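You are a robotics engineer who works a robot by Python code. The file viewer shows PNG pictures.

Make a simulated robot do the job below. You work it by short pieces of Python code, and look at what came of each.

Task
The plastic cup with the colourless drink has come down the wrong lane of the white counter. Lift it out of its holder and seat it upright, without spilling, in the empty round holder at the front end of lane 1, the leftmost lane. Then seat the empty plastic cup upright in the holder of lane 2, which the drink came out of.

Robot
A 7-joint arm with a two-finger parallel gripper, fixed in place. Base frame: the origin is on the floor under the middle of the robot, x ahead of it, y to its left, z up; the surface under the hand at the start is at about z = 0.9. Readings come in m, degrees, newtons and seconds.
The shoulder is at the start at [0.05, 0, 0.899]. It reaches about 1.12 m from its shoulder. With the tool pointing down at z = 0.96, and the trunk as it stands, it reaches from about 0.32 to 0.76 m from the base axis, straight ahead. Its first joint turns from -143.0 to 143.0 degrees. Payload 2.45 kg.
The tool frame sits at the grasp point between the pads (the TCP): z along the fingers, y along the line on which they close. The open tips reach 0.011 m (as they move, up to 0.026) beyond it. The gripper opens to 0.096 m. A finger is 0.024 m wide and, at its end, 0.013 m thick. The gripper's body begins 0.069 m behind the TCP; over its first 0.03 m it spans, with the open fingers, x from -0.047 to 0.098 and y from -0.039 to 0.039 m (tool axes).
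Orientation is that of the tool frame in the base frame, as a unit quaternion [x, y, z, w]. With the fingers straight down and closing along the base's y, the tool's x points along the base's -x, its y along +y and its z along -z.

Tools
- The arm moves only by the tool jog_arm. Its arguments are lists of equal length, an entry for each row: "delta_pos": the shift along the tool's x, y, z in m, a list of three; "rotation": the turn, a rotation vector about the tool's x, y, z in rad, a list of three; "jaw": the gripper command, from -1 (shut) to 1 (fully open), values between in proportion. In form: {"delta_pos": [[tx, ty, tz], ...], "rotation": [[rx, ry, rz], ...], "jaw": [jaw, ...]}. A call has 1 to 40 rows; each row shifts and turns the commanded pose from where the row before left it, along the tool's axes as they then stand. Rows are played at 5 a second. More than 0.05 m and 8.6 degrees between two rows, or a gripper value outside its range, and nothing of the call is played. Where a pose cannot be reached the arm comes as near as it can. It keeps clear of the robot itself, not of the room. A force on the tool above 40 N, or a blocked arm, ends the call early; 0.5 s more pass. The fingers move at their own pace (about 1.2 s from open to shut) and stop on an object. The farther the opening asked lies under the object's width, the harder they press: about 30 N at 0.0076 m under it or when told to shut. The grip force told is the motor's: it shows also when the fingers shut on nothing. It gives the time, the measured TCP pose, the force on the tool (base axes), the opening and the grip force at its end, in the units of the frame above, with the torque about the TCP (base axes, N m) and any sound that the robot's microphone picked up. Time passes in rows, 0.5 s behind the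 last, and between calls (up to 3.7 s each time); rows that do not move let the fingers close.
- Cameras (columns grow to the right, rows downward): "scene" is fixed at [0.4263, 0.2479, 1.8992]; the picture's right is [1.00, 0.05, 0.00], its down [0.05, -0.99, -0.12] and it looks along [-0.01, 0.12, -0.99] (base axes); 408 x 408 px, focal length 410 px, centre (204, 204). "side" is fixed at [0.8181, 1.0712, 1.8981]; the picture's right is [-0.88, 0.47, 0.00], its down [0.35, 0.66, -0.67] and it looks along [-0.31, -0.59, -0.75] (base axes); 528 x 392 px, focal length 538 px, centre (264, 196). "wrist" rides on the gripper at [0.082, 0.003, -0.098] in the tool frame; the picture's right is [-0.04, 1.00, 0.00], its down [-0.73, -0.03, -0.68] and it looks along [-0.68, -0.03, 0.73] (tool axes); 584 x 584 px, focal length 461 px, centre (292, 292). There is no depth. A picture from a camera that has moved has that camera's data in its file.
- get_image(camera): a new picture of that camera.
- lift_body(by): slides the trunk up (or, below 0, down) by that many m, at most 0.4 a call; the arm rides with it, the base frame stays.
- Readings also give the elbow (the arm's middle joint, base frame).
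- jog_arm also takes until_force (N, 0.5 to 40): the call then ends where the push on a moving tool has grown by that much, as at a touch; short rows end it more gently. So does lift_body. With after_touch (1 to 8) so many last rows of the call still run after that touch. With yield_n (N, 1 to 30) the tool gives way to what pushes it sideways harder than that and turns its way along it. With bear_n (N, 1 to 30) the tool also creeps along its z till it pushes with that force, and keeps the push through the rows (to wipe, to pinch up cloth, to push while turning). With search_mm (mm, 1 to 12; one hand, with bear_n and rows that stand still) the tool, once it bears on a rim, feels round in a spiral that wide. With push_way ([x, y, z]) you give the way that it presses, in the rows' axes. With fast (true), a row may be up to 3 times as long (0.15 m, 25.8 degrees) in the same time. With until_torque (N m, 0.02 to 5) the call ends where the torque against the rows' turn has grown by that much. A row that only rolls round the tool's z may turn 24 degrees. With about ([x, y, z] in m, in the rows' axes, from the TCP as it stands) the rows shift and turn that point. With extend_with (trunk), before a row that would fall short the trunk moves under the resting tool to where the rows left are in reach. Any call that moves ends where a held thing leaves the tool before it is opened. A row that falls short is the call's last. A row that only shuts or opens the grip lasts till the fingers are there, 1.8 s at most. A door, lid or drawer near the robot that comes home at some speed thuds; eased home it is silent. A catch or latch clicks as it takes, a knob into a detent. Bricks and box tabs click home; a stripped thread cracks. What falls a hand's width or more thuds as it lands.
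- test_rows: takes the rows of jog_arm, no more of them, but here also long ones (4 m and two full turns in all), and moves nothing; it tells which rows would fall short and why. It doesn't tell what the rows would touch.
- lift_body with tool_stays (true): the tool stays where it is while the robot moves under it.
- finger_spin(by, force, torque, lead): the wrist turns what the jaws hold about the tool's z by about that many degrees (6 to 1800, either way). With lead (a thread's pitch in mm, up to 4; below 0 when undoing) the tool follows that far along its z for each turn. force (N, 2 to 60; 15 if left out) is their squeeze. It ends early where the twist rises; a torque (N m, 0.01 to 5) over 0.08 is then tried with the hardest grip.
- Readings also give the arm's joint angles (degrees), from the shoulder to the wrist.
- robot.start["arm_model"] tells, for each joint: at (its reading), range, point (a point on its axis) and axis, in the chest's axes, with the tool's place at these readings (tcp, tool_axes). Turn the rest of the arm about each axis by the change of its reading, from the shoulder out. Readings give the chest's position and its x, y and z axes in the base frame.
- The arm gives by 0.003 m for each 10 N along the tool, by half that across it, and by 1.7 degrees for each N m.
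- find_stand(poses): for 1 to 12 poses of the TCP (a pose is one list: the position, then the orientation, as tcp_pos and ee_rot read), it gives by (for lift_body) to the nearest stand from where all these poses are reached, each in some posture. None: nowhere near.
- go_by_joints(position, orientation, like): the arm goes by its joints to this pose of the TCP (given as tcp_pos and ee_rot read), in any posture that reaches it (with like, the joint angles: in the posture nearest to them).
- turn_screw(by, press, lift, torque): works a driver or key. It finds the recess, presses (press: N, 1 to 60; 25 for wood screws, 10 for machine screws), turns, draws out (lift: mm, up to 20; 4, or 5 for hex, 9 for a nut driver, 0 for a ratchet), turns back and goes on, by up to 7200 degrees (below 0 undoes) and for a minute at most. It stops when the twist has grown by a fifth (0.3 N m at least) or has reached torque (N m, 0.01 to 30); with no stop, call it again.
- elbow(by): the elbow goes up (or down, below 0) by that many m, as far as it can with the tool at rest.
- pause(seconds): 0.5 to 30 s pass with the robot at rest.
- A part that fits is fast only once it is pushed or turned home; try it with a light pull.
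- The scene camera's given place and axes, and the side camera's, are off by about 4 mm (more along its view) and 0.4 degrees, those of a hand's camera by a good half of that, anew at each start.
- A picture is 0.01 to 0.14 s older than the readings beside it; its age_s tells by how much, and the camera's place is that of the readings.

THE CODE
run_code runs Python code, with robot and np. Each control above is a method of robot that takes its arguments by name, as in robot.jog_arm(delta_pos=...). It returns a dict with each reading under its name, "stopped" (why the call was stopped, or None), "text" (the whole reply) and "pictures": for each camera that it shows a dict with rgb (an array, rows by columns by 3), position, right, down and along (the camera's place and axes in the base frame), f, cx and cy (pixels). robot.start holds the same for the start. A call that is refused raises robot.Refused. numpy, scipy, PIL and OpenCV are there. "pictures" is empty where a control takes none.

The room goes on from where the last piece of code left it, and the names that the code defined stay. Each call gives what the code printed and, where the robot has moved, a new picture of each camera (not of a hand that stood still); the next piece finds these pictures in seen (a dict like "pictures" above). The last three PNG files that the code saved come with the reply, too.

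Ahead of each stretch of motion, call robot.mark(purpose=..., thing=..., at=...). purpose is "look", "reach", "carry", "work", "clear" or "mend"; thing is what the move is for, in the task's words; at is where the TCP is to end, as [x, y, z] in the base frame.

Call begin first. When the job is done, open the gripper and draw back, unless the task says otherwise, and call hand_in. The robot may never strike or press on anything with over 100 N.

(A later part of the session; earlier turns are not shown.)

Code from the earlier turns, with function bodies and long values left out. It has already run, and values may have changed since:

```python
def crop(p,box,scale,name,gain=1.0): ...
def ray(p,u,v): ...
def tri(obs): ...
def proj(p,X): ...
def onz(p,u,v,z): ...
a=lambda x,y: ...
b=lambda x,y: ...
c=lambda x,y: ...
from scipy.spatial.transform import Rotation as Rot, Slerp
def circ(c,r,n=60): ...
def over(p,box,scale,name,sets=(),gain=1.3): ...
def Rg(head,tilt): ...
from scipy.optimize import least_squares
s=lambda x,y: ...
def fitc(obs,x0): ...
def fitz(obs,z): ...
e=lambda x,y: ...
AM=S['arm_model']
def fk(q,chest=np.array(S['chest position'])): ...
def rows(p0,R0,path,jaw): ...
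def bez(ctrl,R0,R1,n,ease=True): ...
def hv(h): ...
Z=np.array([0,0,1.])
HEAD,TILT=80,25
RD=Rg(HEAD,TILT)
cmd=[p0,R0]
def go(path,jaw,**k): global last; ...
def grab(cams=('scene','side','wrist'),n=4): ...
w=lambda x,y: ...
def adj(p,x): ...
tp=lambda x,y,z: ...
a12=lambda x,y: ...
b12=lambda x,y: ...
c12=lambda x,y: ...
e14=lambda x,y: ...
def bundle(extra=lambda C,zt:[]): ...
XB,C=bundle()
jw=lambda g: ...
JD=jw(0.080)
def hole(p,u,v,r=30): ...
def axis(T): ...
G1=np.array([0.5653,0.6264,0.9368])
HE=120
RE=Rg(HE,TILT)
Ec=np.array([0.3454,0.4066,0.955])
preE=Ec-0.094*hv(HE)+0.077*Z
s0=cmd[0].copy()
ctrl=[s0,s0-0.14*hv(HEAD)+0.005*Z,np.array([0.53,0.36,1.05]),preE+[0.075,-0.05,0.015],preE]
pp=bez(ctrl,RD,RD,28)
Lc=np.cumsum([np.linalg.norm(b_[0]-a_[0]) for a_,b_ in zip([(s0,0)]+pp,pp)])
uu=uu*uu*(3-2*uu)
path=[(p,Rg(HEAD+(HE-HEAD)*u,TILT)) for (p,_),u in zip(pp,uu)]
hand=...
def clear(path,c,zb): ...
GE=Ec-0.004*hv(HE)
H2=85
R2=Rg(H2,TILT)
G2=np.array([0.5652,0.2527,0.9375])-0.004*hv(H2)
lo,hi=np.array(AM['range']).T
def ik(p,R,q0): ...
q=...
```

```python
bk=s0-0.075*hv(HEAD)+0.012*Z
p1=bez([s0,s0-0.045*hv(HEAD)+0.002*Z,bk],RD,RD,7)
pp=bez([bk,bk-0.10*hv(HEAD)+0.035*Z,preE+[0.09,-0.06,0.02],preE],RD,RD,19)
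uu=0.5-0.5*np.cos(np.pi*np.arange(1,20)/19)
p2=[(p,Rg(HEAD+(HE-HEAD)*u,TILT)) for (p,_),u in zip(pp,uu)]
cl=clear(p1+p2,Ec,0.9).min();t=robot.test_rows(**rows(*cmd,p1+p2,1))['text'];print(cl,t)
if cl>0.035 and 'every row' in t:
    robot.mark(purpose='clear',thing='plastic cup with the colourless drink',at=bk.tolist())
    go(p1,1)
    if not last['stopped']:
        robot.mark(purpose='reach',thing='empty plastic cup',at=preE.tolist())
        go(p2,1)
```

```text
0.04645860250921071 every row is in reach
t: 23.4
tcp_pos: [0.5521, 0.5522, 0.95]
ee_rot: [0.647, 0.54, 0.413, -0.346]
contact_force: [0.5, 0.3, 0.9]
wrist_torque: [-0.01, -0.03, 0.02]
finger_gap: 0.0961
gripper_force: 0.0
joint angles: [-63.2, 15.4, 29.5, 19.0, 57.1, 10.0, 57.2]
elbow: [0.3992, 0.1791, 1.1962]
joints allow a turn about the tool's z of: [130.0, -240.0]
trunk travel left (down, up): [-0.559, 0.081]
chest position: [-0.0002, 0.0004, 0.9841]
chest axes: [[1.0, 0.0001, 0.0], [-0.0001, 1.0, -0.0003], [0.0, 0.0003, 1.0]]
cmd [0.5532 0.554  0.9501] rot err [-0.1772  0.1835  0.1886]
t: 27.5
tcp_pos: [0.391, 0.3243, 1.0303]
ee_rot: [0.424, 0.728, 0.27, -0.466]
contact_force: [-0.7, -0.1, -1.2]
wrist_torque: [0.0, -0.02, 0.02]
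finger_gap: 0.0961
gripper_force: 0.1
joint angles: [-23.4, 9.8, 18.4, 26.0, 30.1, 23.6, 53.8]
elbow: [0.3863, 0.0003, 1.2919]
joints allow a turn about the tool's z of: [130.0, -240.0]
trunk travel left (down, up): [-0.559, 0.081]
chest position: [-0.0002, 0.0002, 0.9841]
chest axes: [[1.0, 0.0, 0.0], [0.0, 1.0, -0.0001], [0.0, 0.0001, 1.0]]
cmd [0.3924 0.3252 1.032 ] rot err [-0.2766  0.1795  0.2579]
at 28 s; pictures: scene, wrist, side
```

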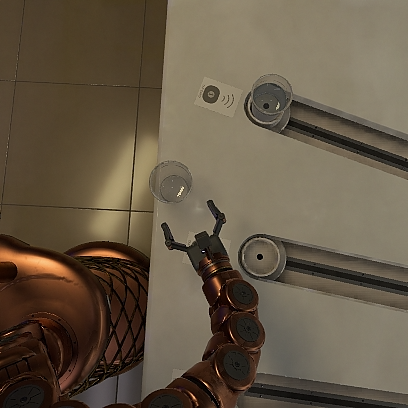

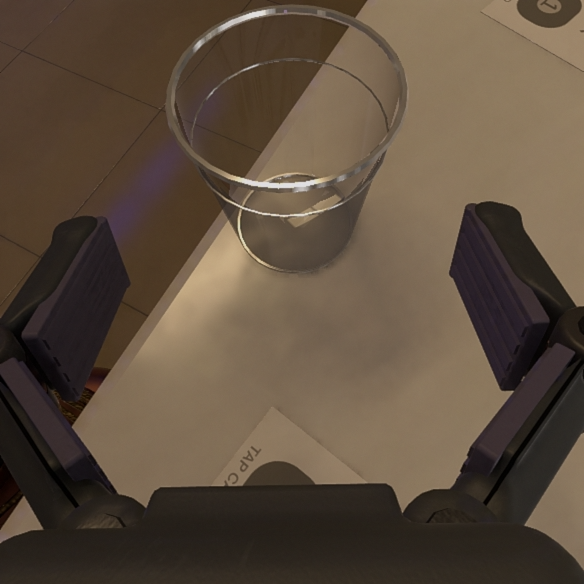

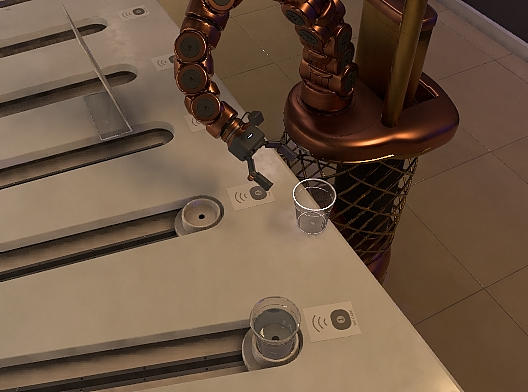

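```python
V6=grab(('wrist','scene','side'));w6=V6['wrist'];w6['kind']='wrist';T6=last
A6=adj(w6,XB)
over(A6,(140,0,440,310),4,'a.png',[(circ(C['empty'][:3],0.049),'red'),(circ(np.r_[C['empty'][:2],0.8995],0.035),'lime')],gain=1.6)
over(adj(dict(V6['scene'],kind='scene'),XB),(225,218,305,298),10,'b.png',[(circ(C['hol2'][:3],0.0465),'red')])
```

```text
at 28 s; pictures: a.png, b.png
```

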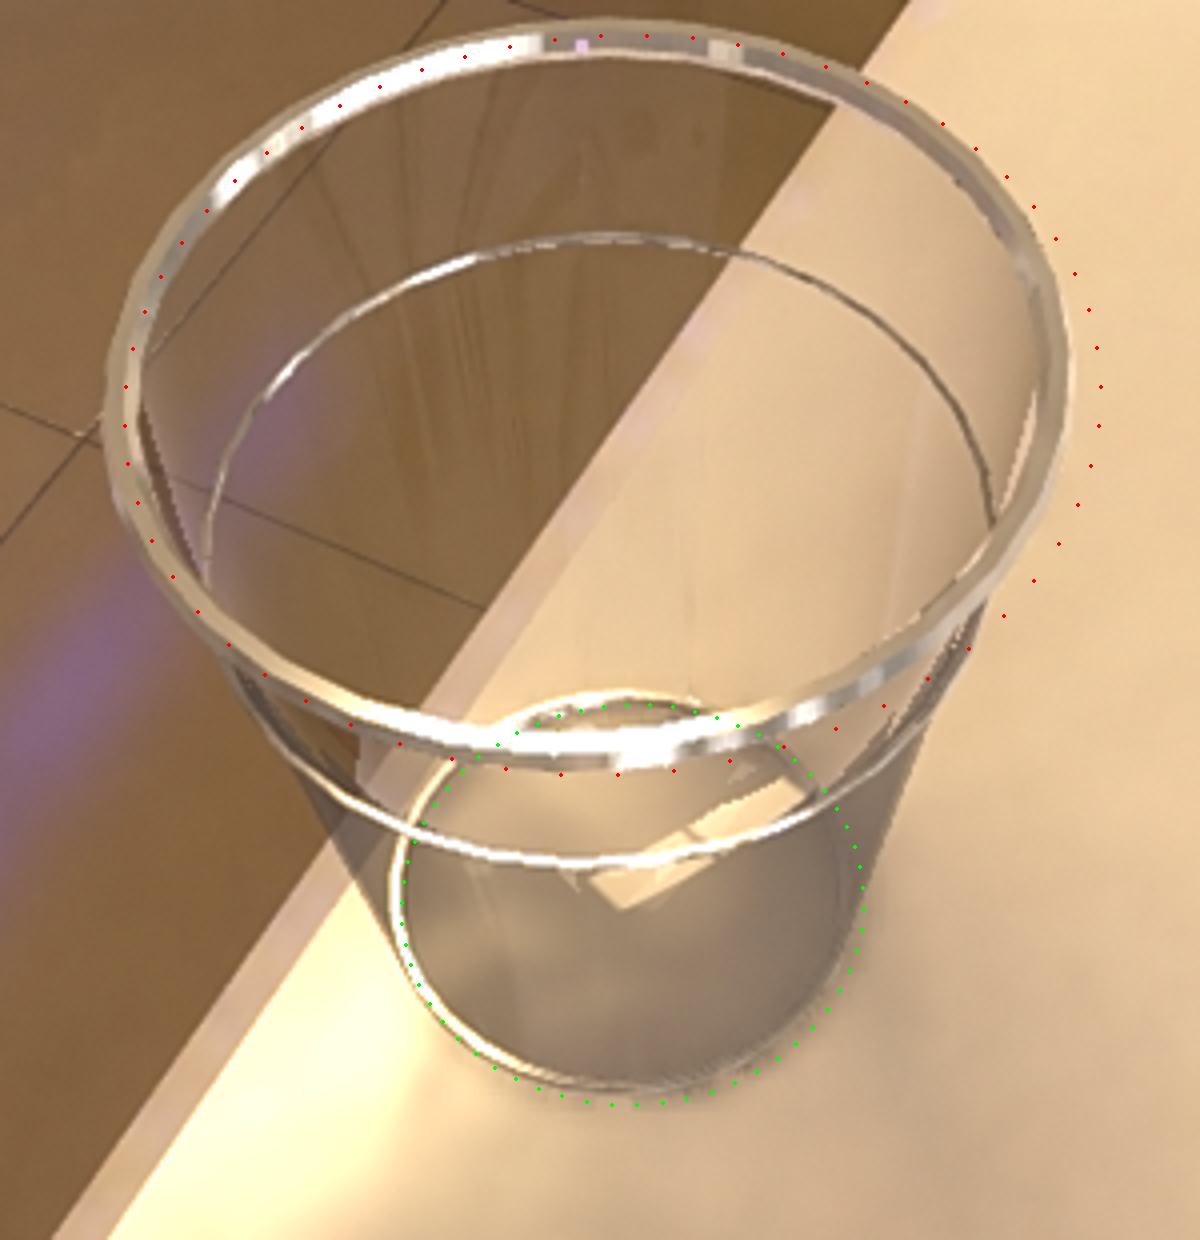

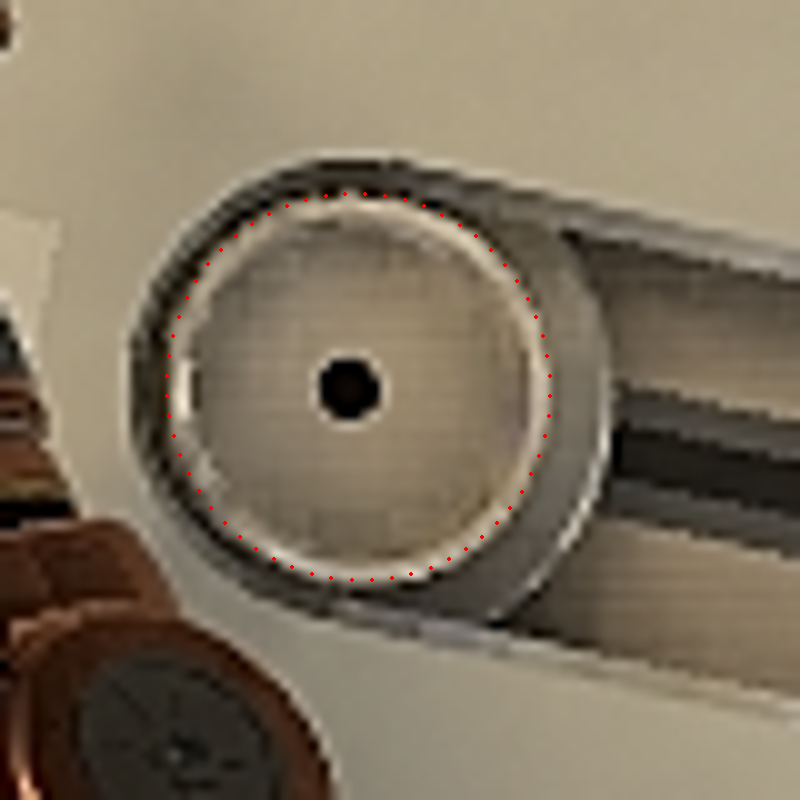

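```python
f,sdv=fitz([(A6,140+x/4,y/4) for x,y in [(620,17),(820,52),(960,138),(1052,270),(1072,390),(1030,540),(920,665),(780,735),(600,770),(430,750),(280,688),(160,570),(104,410),(140,260),(250,133),(430,42)]],1.001);print(f,sdv)
cmd[0]=cmd[0]+[-0.0012,-0.0012,-0.0007]
cmd[1]=cmd[1]*Rot.from_rotvec(np.radians([-0.17,0.14,0.2]))
Ec=np.r_[f[:2],0.955];GE=Ec-0.004*hv(HE)
path=bez([cmd[0],GE-0.075*hv(HE)+0.025*Z,GE-0.05*hv(HE)+0.004*Z,GE],cmd[1],RE,12)
print(clear(path,Ec,0.9))
if np.linalg.norm(f[:2]-C['empty'][:2])<0.006:
    robot.mark(purpose='reach',thing='empty plastic cup',at=GE.tolist())
    go(path,1)
```

```text
[0.3424 0.4073 0.0496] 0.0005810101458647851
[0.0547 0.0507 0.0433 0.035  0.03   0.023  0.0165 0.01   0.0068 0.0064
 0.006  0.006 ]
t: 30.4
tcp_pos: [0.344, 0.405, 0.9559]
ee_rot: [0.422, 0.73, 0.271, -0.464]
contact_force: [-0.5, 0.4, 0.4]
wrist_torque: [0.01, -0.01, 0.0]
finger_gap: 0.0961
gripper_force: 0.1
joint angles: [-35.1, 11.9, 22.3, 27.9, 32.9, 17.6, 46.2]
elbow: [0.3995, 0.0603, 1.2367]
joints allow a turn about the tool's z of: [140.0, -230.0]
trunk travel left (down, up): [-0.559, 0.081]
chest position: [-0.0002, 0.0003, 0.9841]
chest axes: [[1.0, 0.0, 0.0], [0.0, 1.0, -0.0002], [0.0, 0.0002, 1.0]]
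cmd [0.3444 0.4039 0.955 ] rot err [-0.2888  0.0154 -0.1211]
at 30 s; pictures: scene, wrist, side
```

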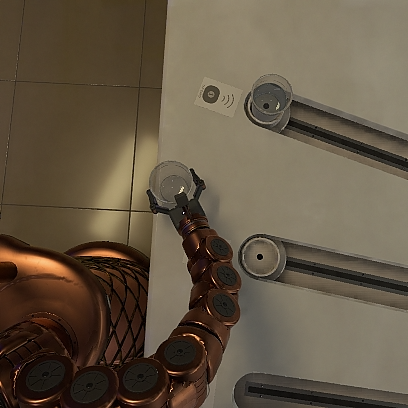

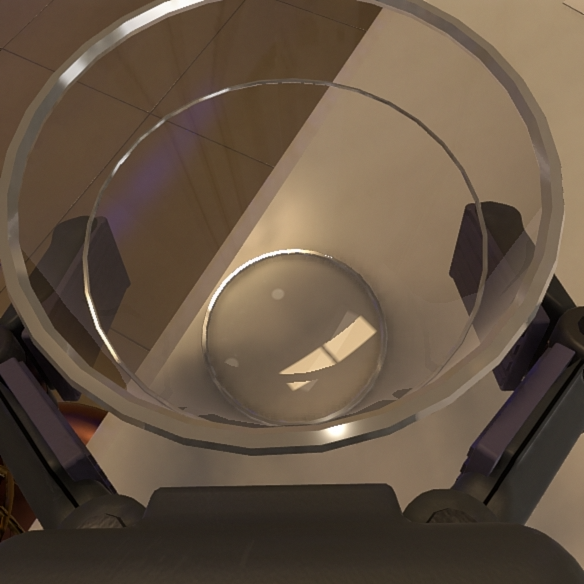

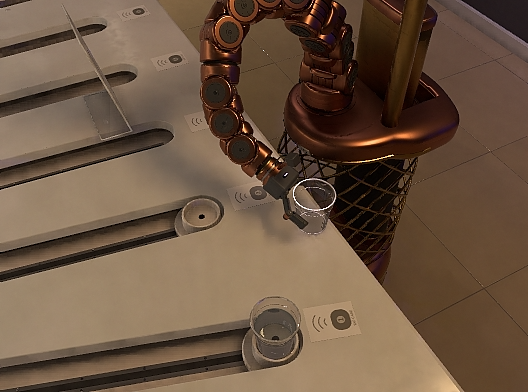

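```python
w7=dict(seen['wrist'],kind='wrist');A7=adj(w7,XB)
for z in (1.001,1.003):print('rim',z,fitz([(A7,*q) for q in [(0,175),(35,97),(90,42),(160,3),(430,1),(500,48),(545,120),(565,210),(553,300),(505,372),(400,438),(280,455),(150,430),(70,385),(15,305)]],z))
for z in (0.8995,0.901):print('base',z,fitz([(A7,*q) for q in [(295,248),(232,273),(202,335),(225,400),(360,402),(388,335),(360,275)]],z))
JE=jw(0.0815)
robot.mark(purpose='reach',thing='empty plastic cup',at=GE.tolist())
go([(GE,RE)]*2,JE)
```

```text
rim 1.001 (array([0.3439, 0.407 , 0.0495]), np.float64(0.0005852287081352972))
rim 1.003 (array([0.3448, 0.4057, 0.048 ]), np.float64(0.0005674860726272569))
base 0.8995 (array([0.3436, 0.4076, 0.0354]), np.float64(0.0002530631419493006))
base 0.901 (array([0.3439, 0.4072, 0.0351]), np.float64(0.00025079648039387406))
t: 31.5
tcp_pos: [0.3442, 0.405, 0.9561]
ee_rot: [0.422, 0.731, 0.27, -0.463]
contact_force: [0.8, 0.5, 2.3]
mean force: [-0.19, 0.07, 0.83]
wrist_torque: [0.0, 0.01, 0.0]
finger_gap: 0.0821
gripper_force: 4.0
joint angles: [-35.1, 11.9, 22.3, 27.9, 32.9, 17.6, 46.2]
elbow: [0.3995, 0.0603, 1.2367]
joints allow a turn about the tool's z of: [140.0, -230.0]
trunk travel left (down, up): [-0.559, 0.081]
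chest position: [-0.0002, 0.0002, 0.9841]
chest axes: [[1.0, 0.0, 0.0], [0.0, 1.0, -0.0001], [0.0, 0.0001, 1.0]]
cmd [0.3444 0.4039 0.955 ] rot err [-0.2226 -0.17   -0.1469]
at 32 s; pictures: scene, wrist, side
```

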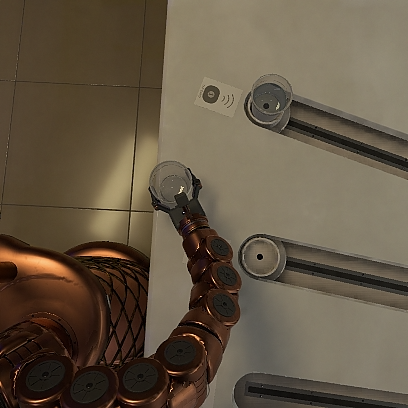

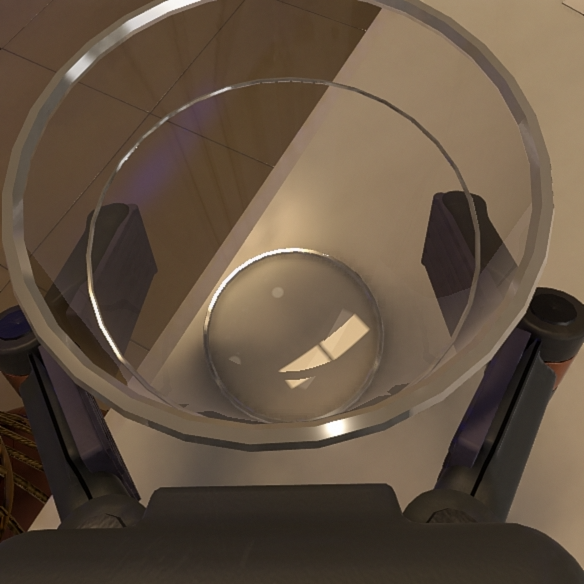

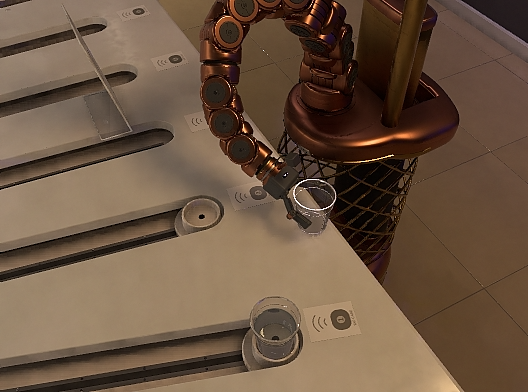

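```python
w8=dict(seen['wrist'],kind='wrist');T8=last
G2=np.array([0.5650,0.2524,0.9385])-0.0027*hv(H2)
ab2=G2+0.034*Z
path=bez([GE,GE+0.06*Z,ab2+0.045*Z+[-0.015,0.01,0],ab2],RE,RE,22)
uu=0.5-0.5*np.cos(np.pi*np.clip((np.arange(1,23)-2)/19,0,1))
path=[(p,Rg(HE+(H2-HE)*u,TILT)) for (p,_),u in zip(path,uu)]
t=robot.test_rows(**rows(*cmd,path,JE))['text'];print(t)
if 'every row' in t:
    robot.mark(purpose='carry',thing='empty plastic cup',at=ab2.tolist())
    go(path,JE)
    w9=dict(robot.get_image(camera='wrist')['pictures']['wrist'],kind='wrist');A9=adj(w9,XB);T9=last
    cb=np.array(T9['tcp_pos'])+0.0027*hv(H2)-0.056*Z
    over(A9,(150,190,470,490),3.2,'a.png',[(circ(C['hol2'][:3],0.042),'red'),(circ(C['hol2'][:3],0.0465),'red'),(circ(cb,0.035),'lime')],gain=1.8)
```

```text
every row is in reach
t: 36.2
tcp_pos: [0.5638, 0.2507, 0.9743]
ee_rot: [0.622, 0.57, 0.397, -0.362]
contact_force: [0.3, 0.1, -0.1]
wrist_torque: [0.04, 0.01, 0.0]
finger_gap: 0.0821
gripper_force: 3.6
joint angles: [-16.9, 12.1, 25.2, 25.1, 34.0, 16.6, 54.5]
elbow: [0.4041, -0.0794, 1.2331]
joints allow a turn about the tool's z of: [130.0, -240.0]
trunk travel left (down, up): [-0.559, 0.081]
chest position: [-0.0002, 0.0002, 0.9841]
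chest axes: [[1.0, 0.0, 0.0], [0.0, 1.0, -0.0001], [0.0, 0.0001, 1.0]]
cmd [0.5648 0.2497 0.9725] rot err [-0.1251 -0.0209 -0.0839]
at 36 s; pictures: scene, wrist, side, a.png
```

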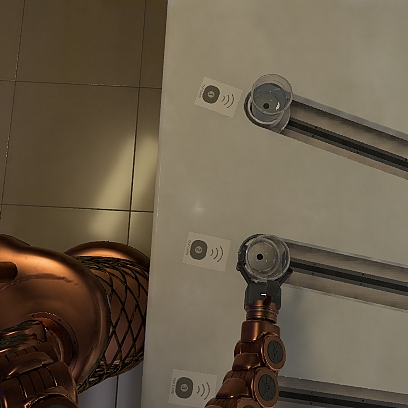

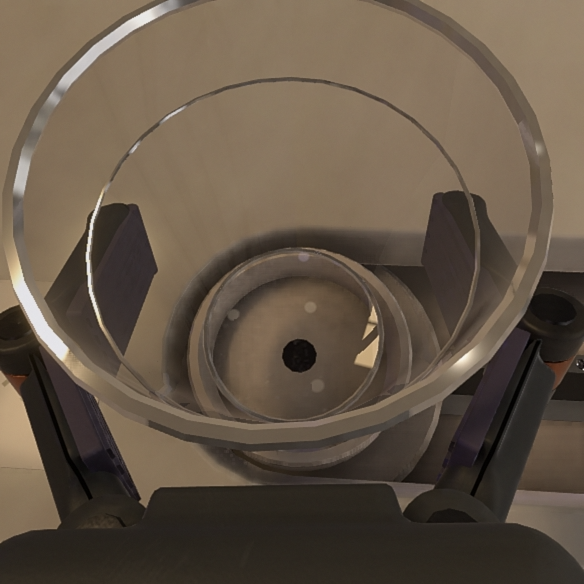

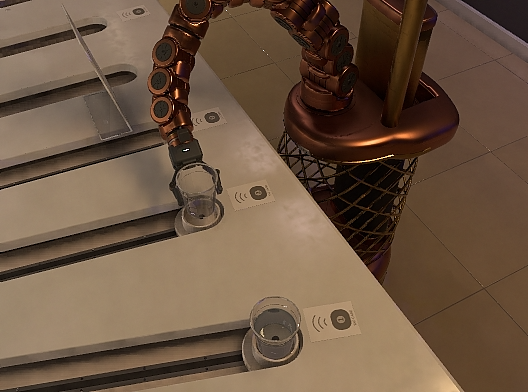

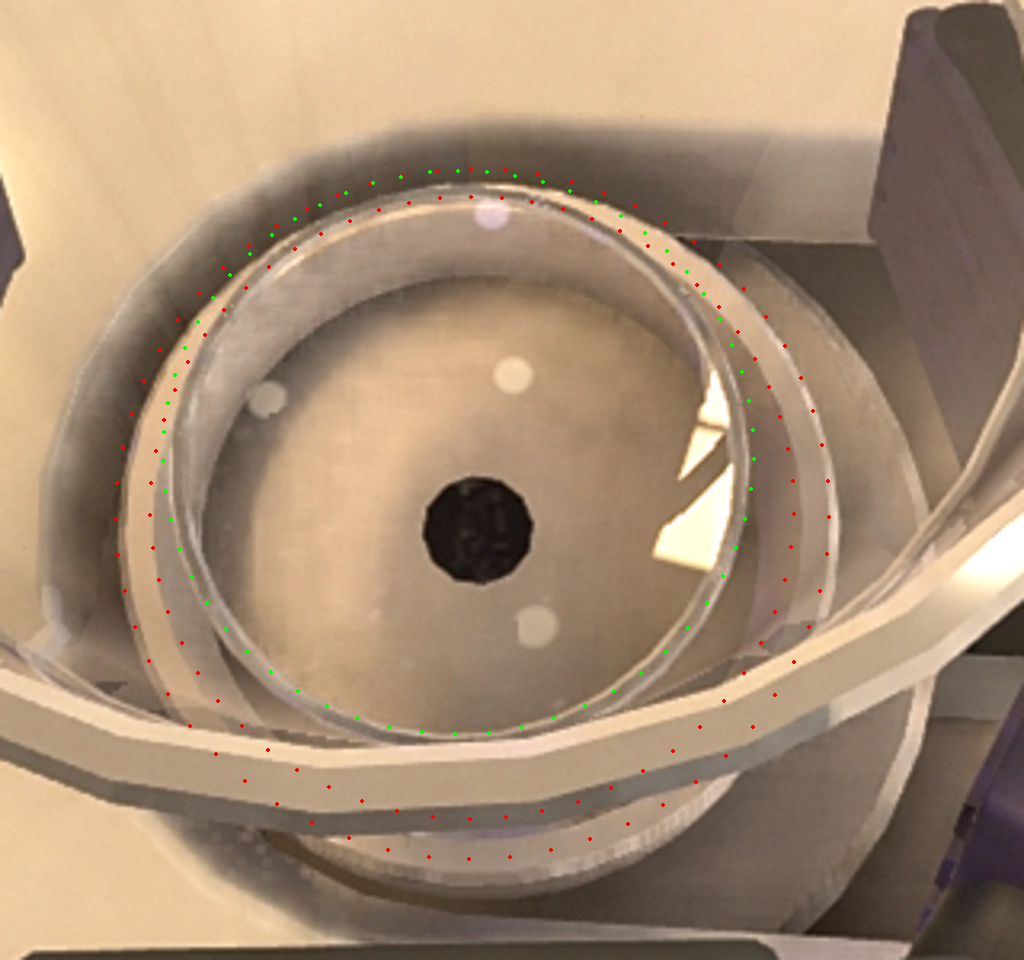

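```python
G2=np.array([0.5658,0.2488,0.9362])
robot.mark(purpose='carry',thing='empty plastic cup',at=G2.tolist())
go(bez([cmd[0],G2+0.02*Z,G2],R2,R2,9),JE,until_force=3)
```

```text
t: 38.8
tcp_pos: [0.5659, 0.2503, 0.9376]
ee_rot: [0.622, 0.57, 0.398, -0.361]
contact_force: [1.0, -0.7, -0.9]
wrist_torque: [0.04, 0.01, 0.02]
finger_gap: 0.0821
gripper_force: 3.3
joint angles: [-18.3, 13.4, 27.0, 24.8, 33.5, 16.3, 50.6]
elbow: [0.4134, -0.0812, 1.2088]
joints allow a turn about the tool's z of: [130.0, -230.0]
trunk travel left (down, up): [-0.559, 0.081]
chest position: [-0.0002, 0.0002, 0.9841]
chest axes: [[1.0, 0.0, 0.0], [0.0, 1.0, -0.0001], [0.0, 0.0001, 1.0]]
stopped in row 9: the force on the tool changed by as much as was asked; the commanded pose now lies on the row's line, as far along as the tool got
cmd [0.5659 0.2503 0.9376] rot err [0. 0. 0.]
at 39 s; pictures: scene, wrist, side
```

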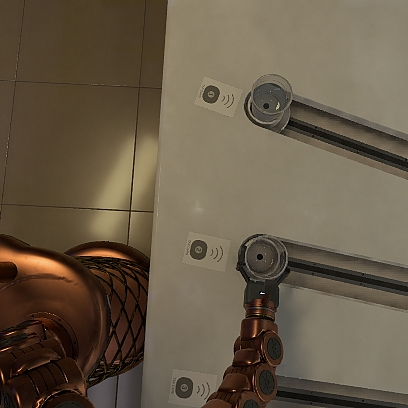

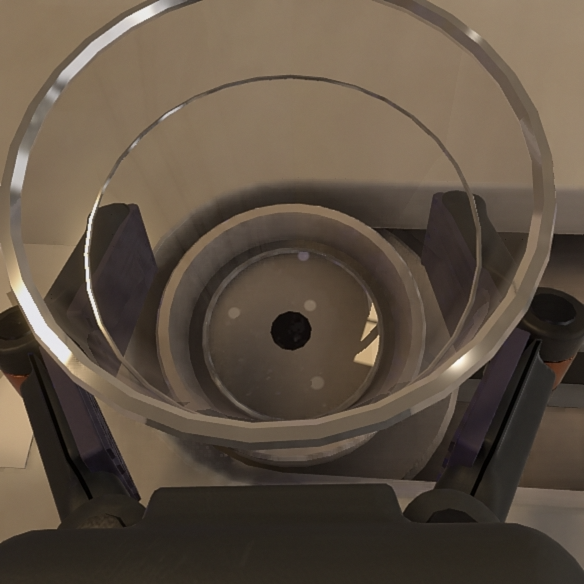

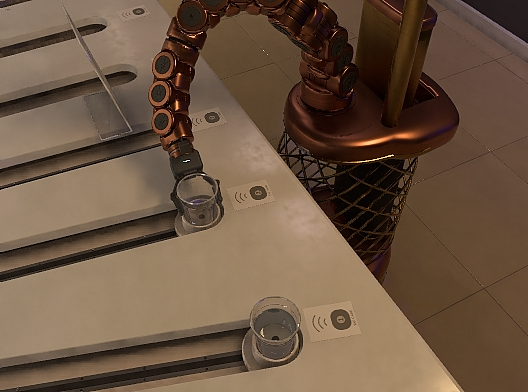

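```python
s0=cmd[0].copy();Rn=cmd[1]
end=s0-0.10*hv(H2)+0.085*Z+[-0.02,0,0]
path=[(s0,Rn)]*2+bez([s0,s0-0.06*hv(H2)+0.003*Z,s0-0.09*hv(H2)+0.02*Z,end],Rn,Rn,12)
print(clear(path,np.array([0.566,0.253]),0.8825))
robot.mark(purpose='clear',thing='empty plastic cup',at=end.tolist())
go(path,1)
F=grab()
over(F['side'],(160,160,330,380),5,'a.png',gain=1.5)
over(F['scene'],(215,60,325,300),5,'b.png',gain=1.5)
As=adj(dict(F['side'],kind='side'),XB)
over(As,(235,285,315,375),11,'c.png',[(circ([0.567,0.632,0.9833],0.049),'red')],gain=1.5)
```

```text
[0.006  0.006  0.0059 0.0063 0.0071 0.0119 0.0205 0.0289 0.036  0.0406
 0.0488 0.0553 0.0581 0.0592]
t: 42.4
tcp_pos: [0.537, 0.1506, 1.024]
ee_rot: [0.622, 0.569, 0.398, -0.361]
contact_force: [0.8, -0.6, 0.5]
wrist_torque: [0.02, 0.01, 0.02]
finger_gap: 0.0956
gripper_force: 0.2
joint angles: [-1.3, 9.7, 22.2, 26.0, 28.7, 20.1, 58.0]
elbow: [0.3548, -0.1517, 1.2789]
joints allow a turn about the tool's z of: [130.0, -240.0]
trunk travel left (down, up): [-0.559, 0.081]
chest position: [-0.0002, 0.0002, 0.9841]
chest axes: [[1.0, 0.0, 0.0], [0.0, 1.0, -0.0001], [0.0, 0.0001, 1.0]]
cmd [0.5372 0.1507 1.0226] rot err [-0.0456  0.0414  0.0713]
at 42 s; pictures: scene, wrist, side, a.png, b.png, c.png
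```

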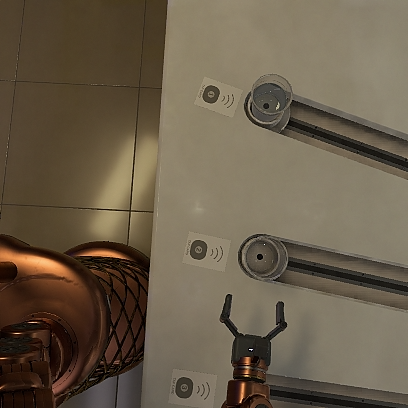

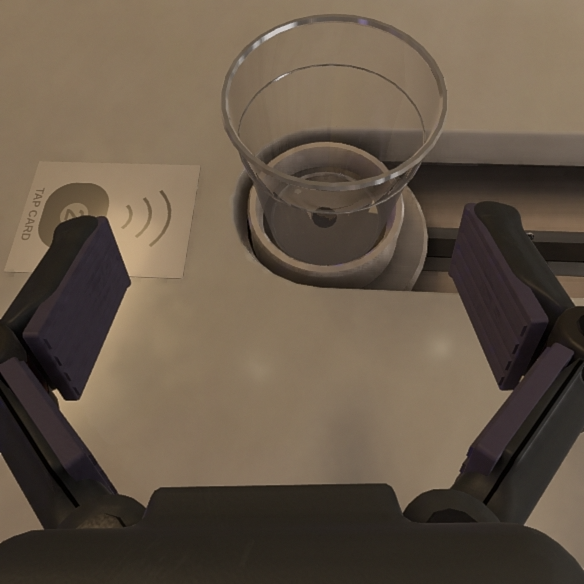

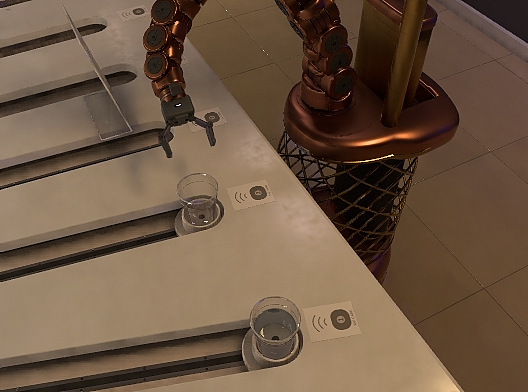

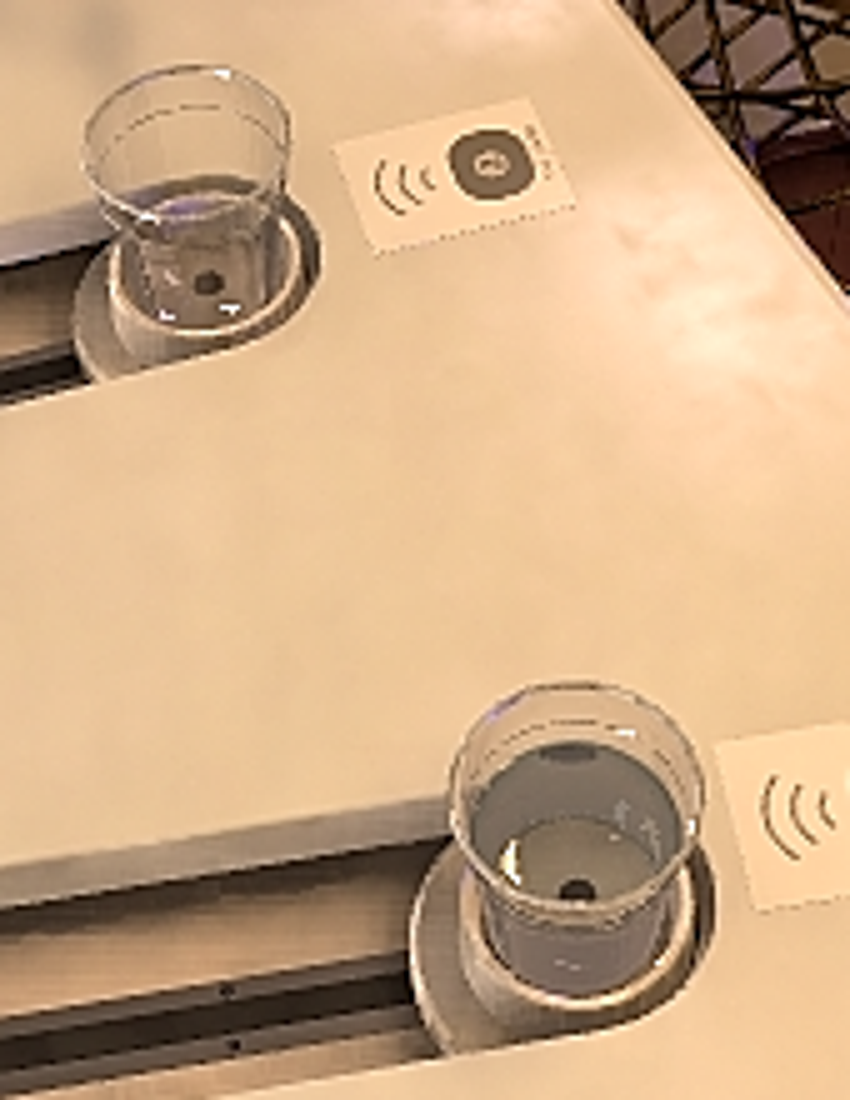

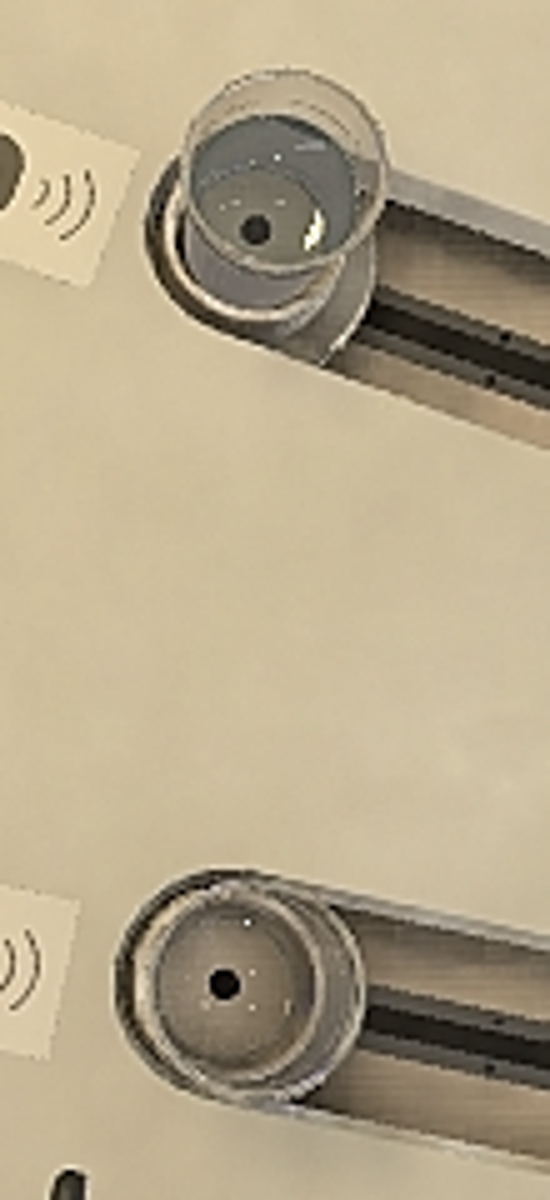

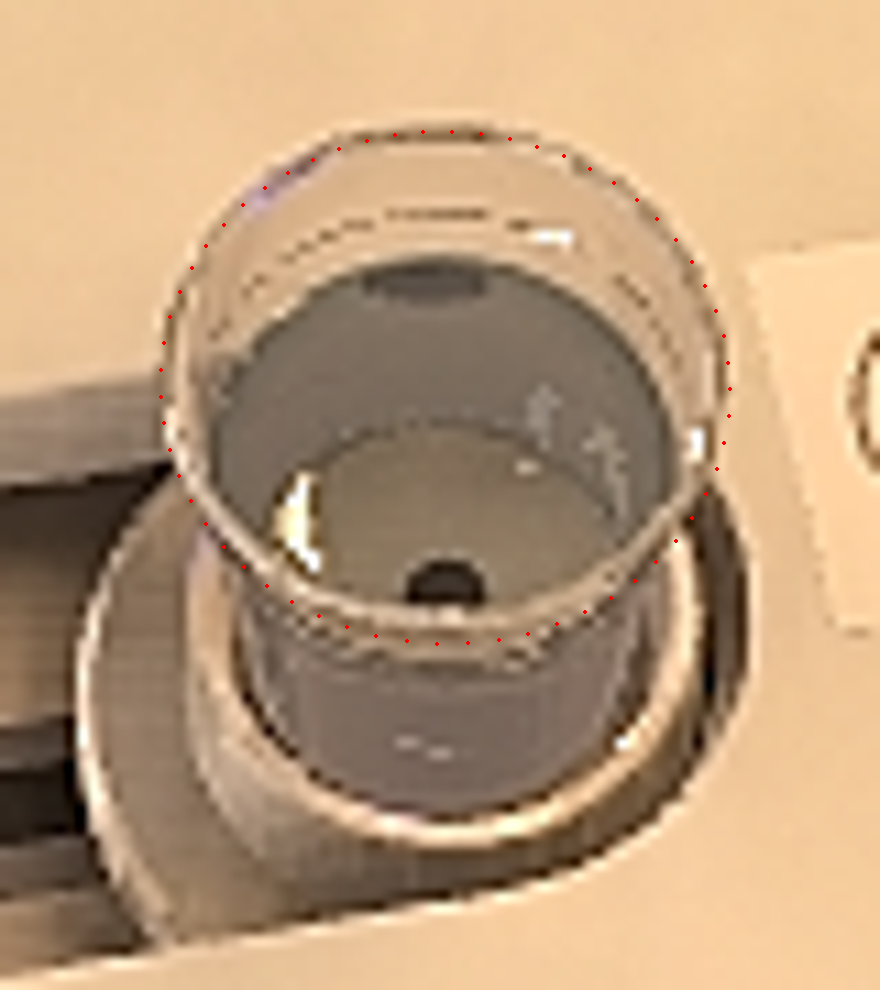

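Request:
hand_in()

```text
Handed in.
```

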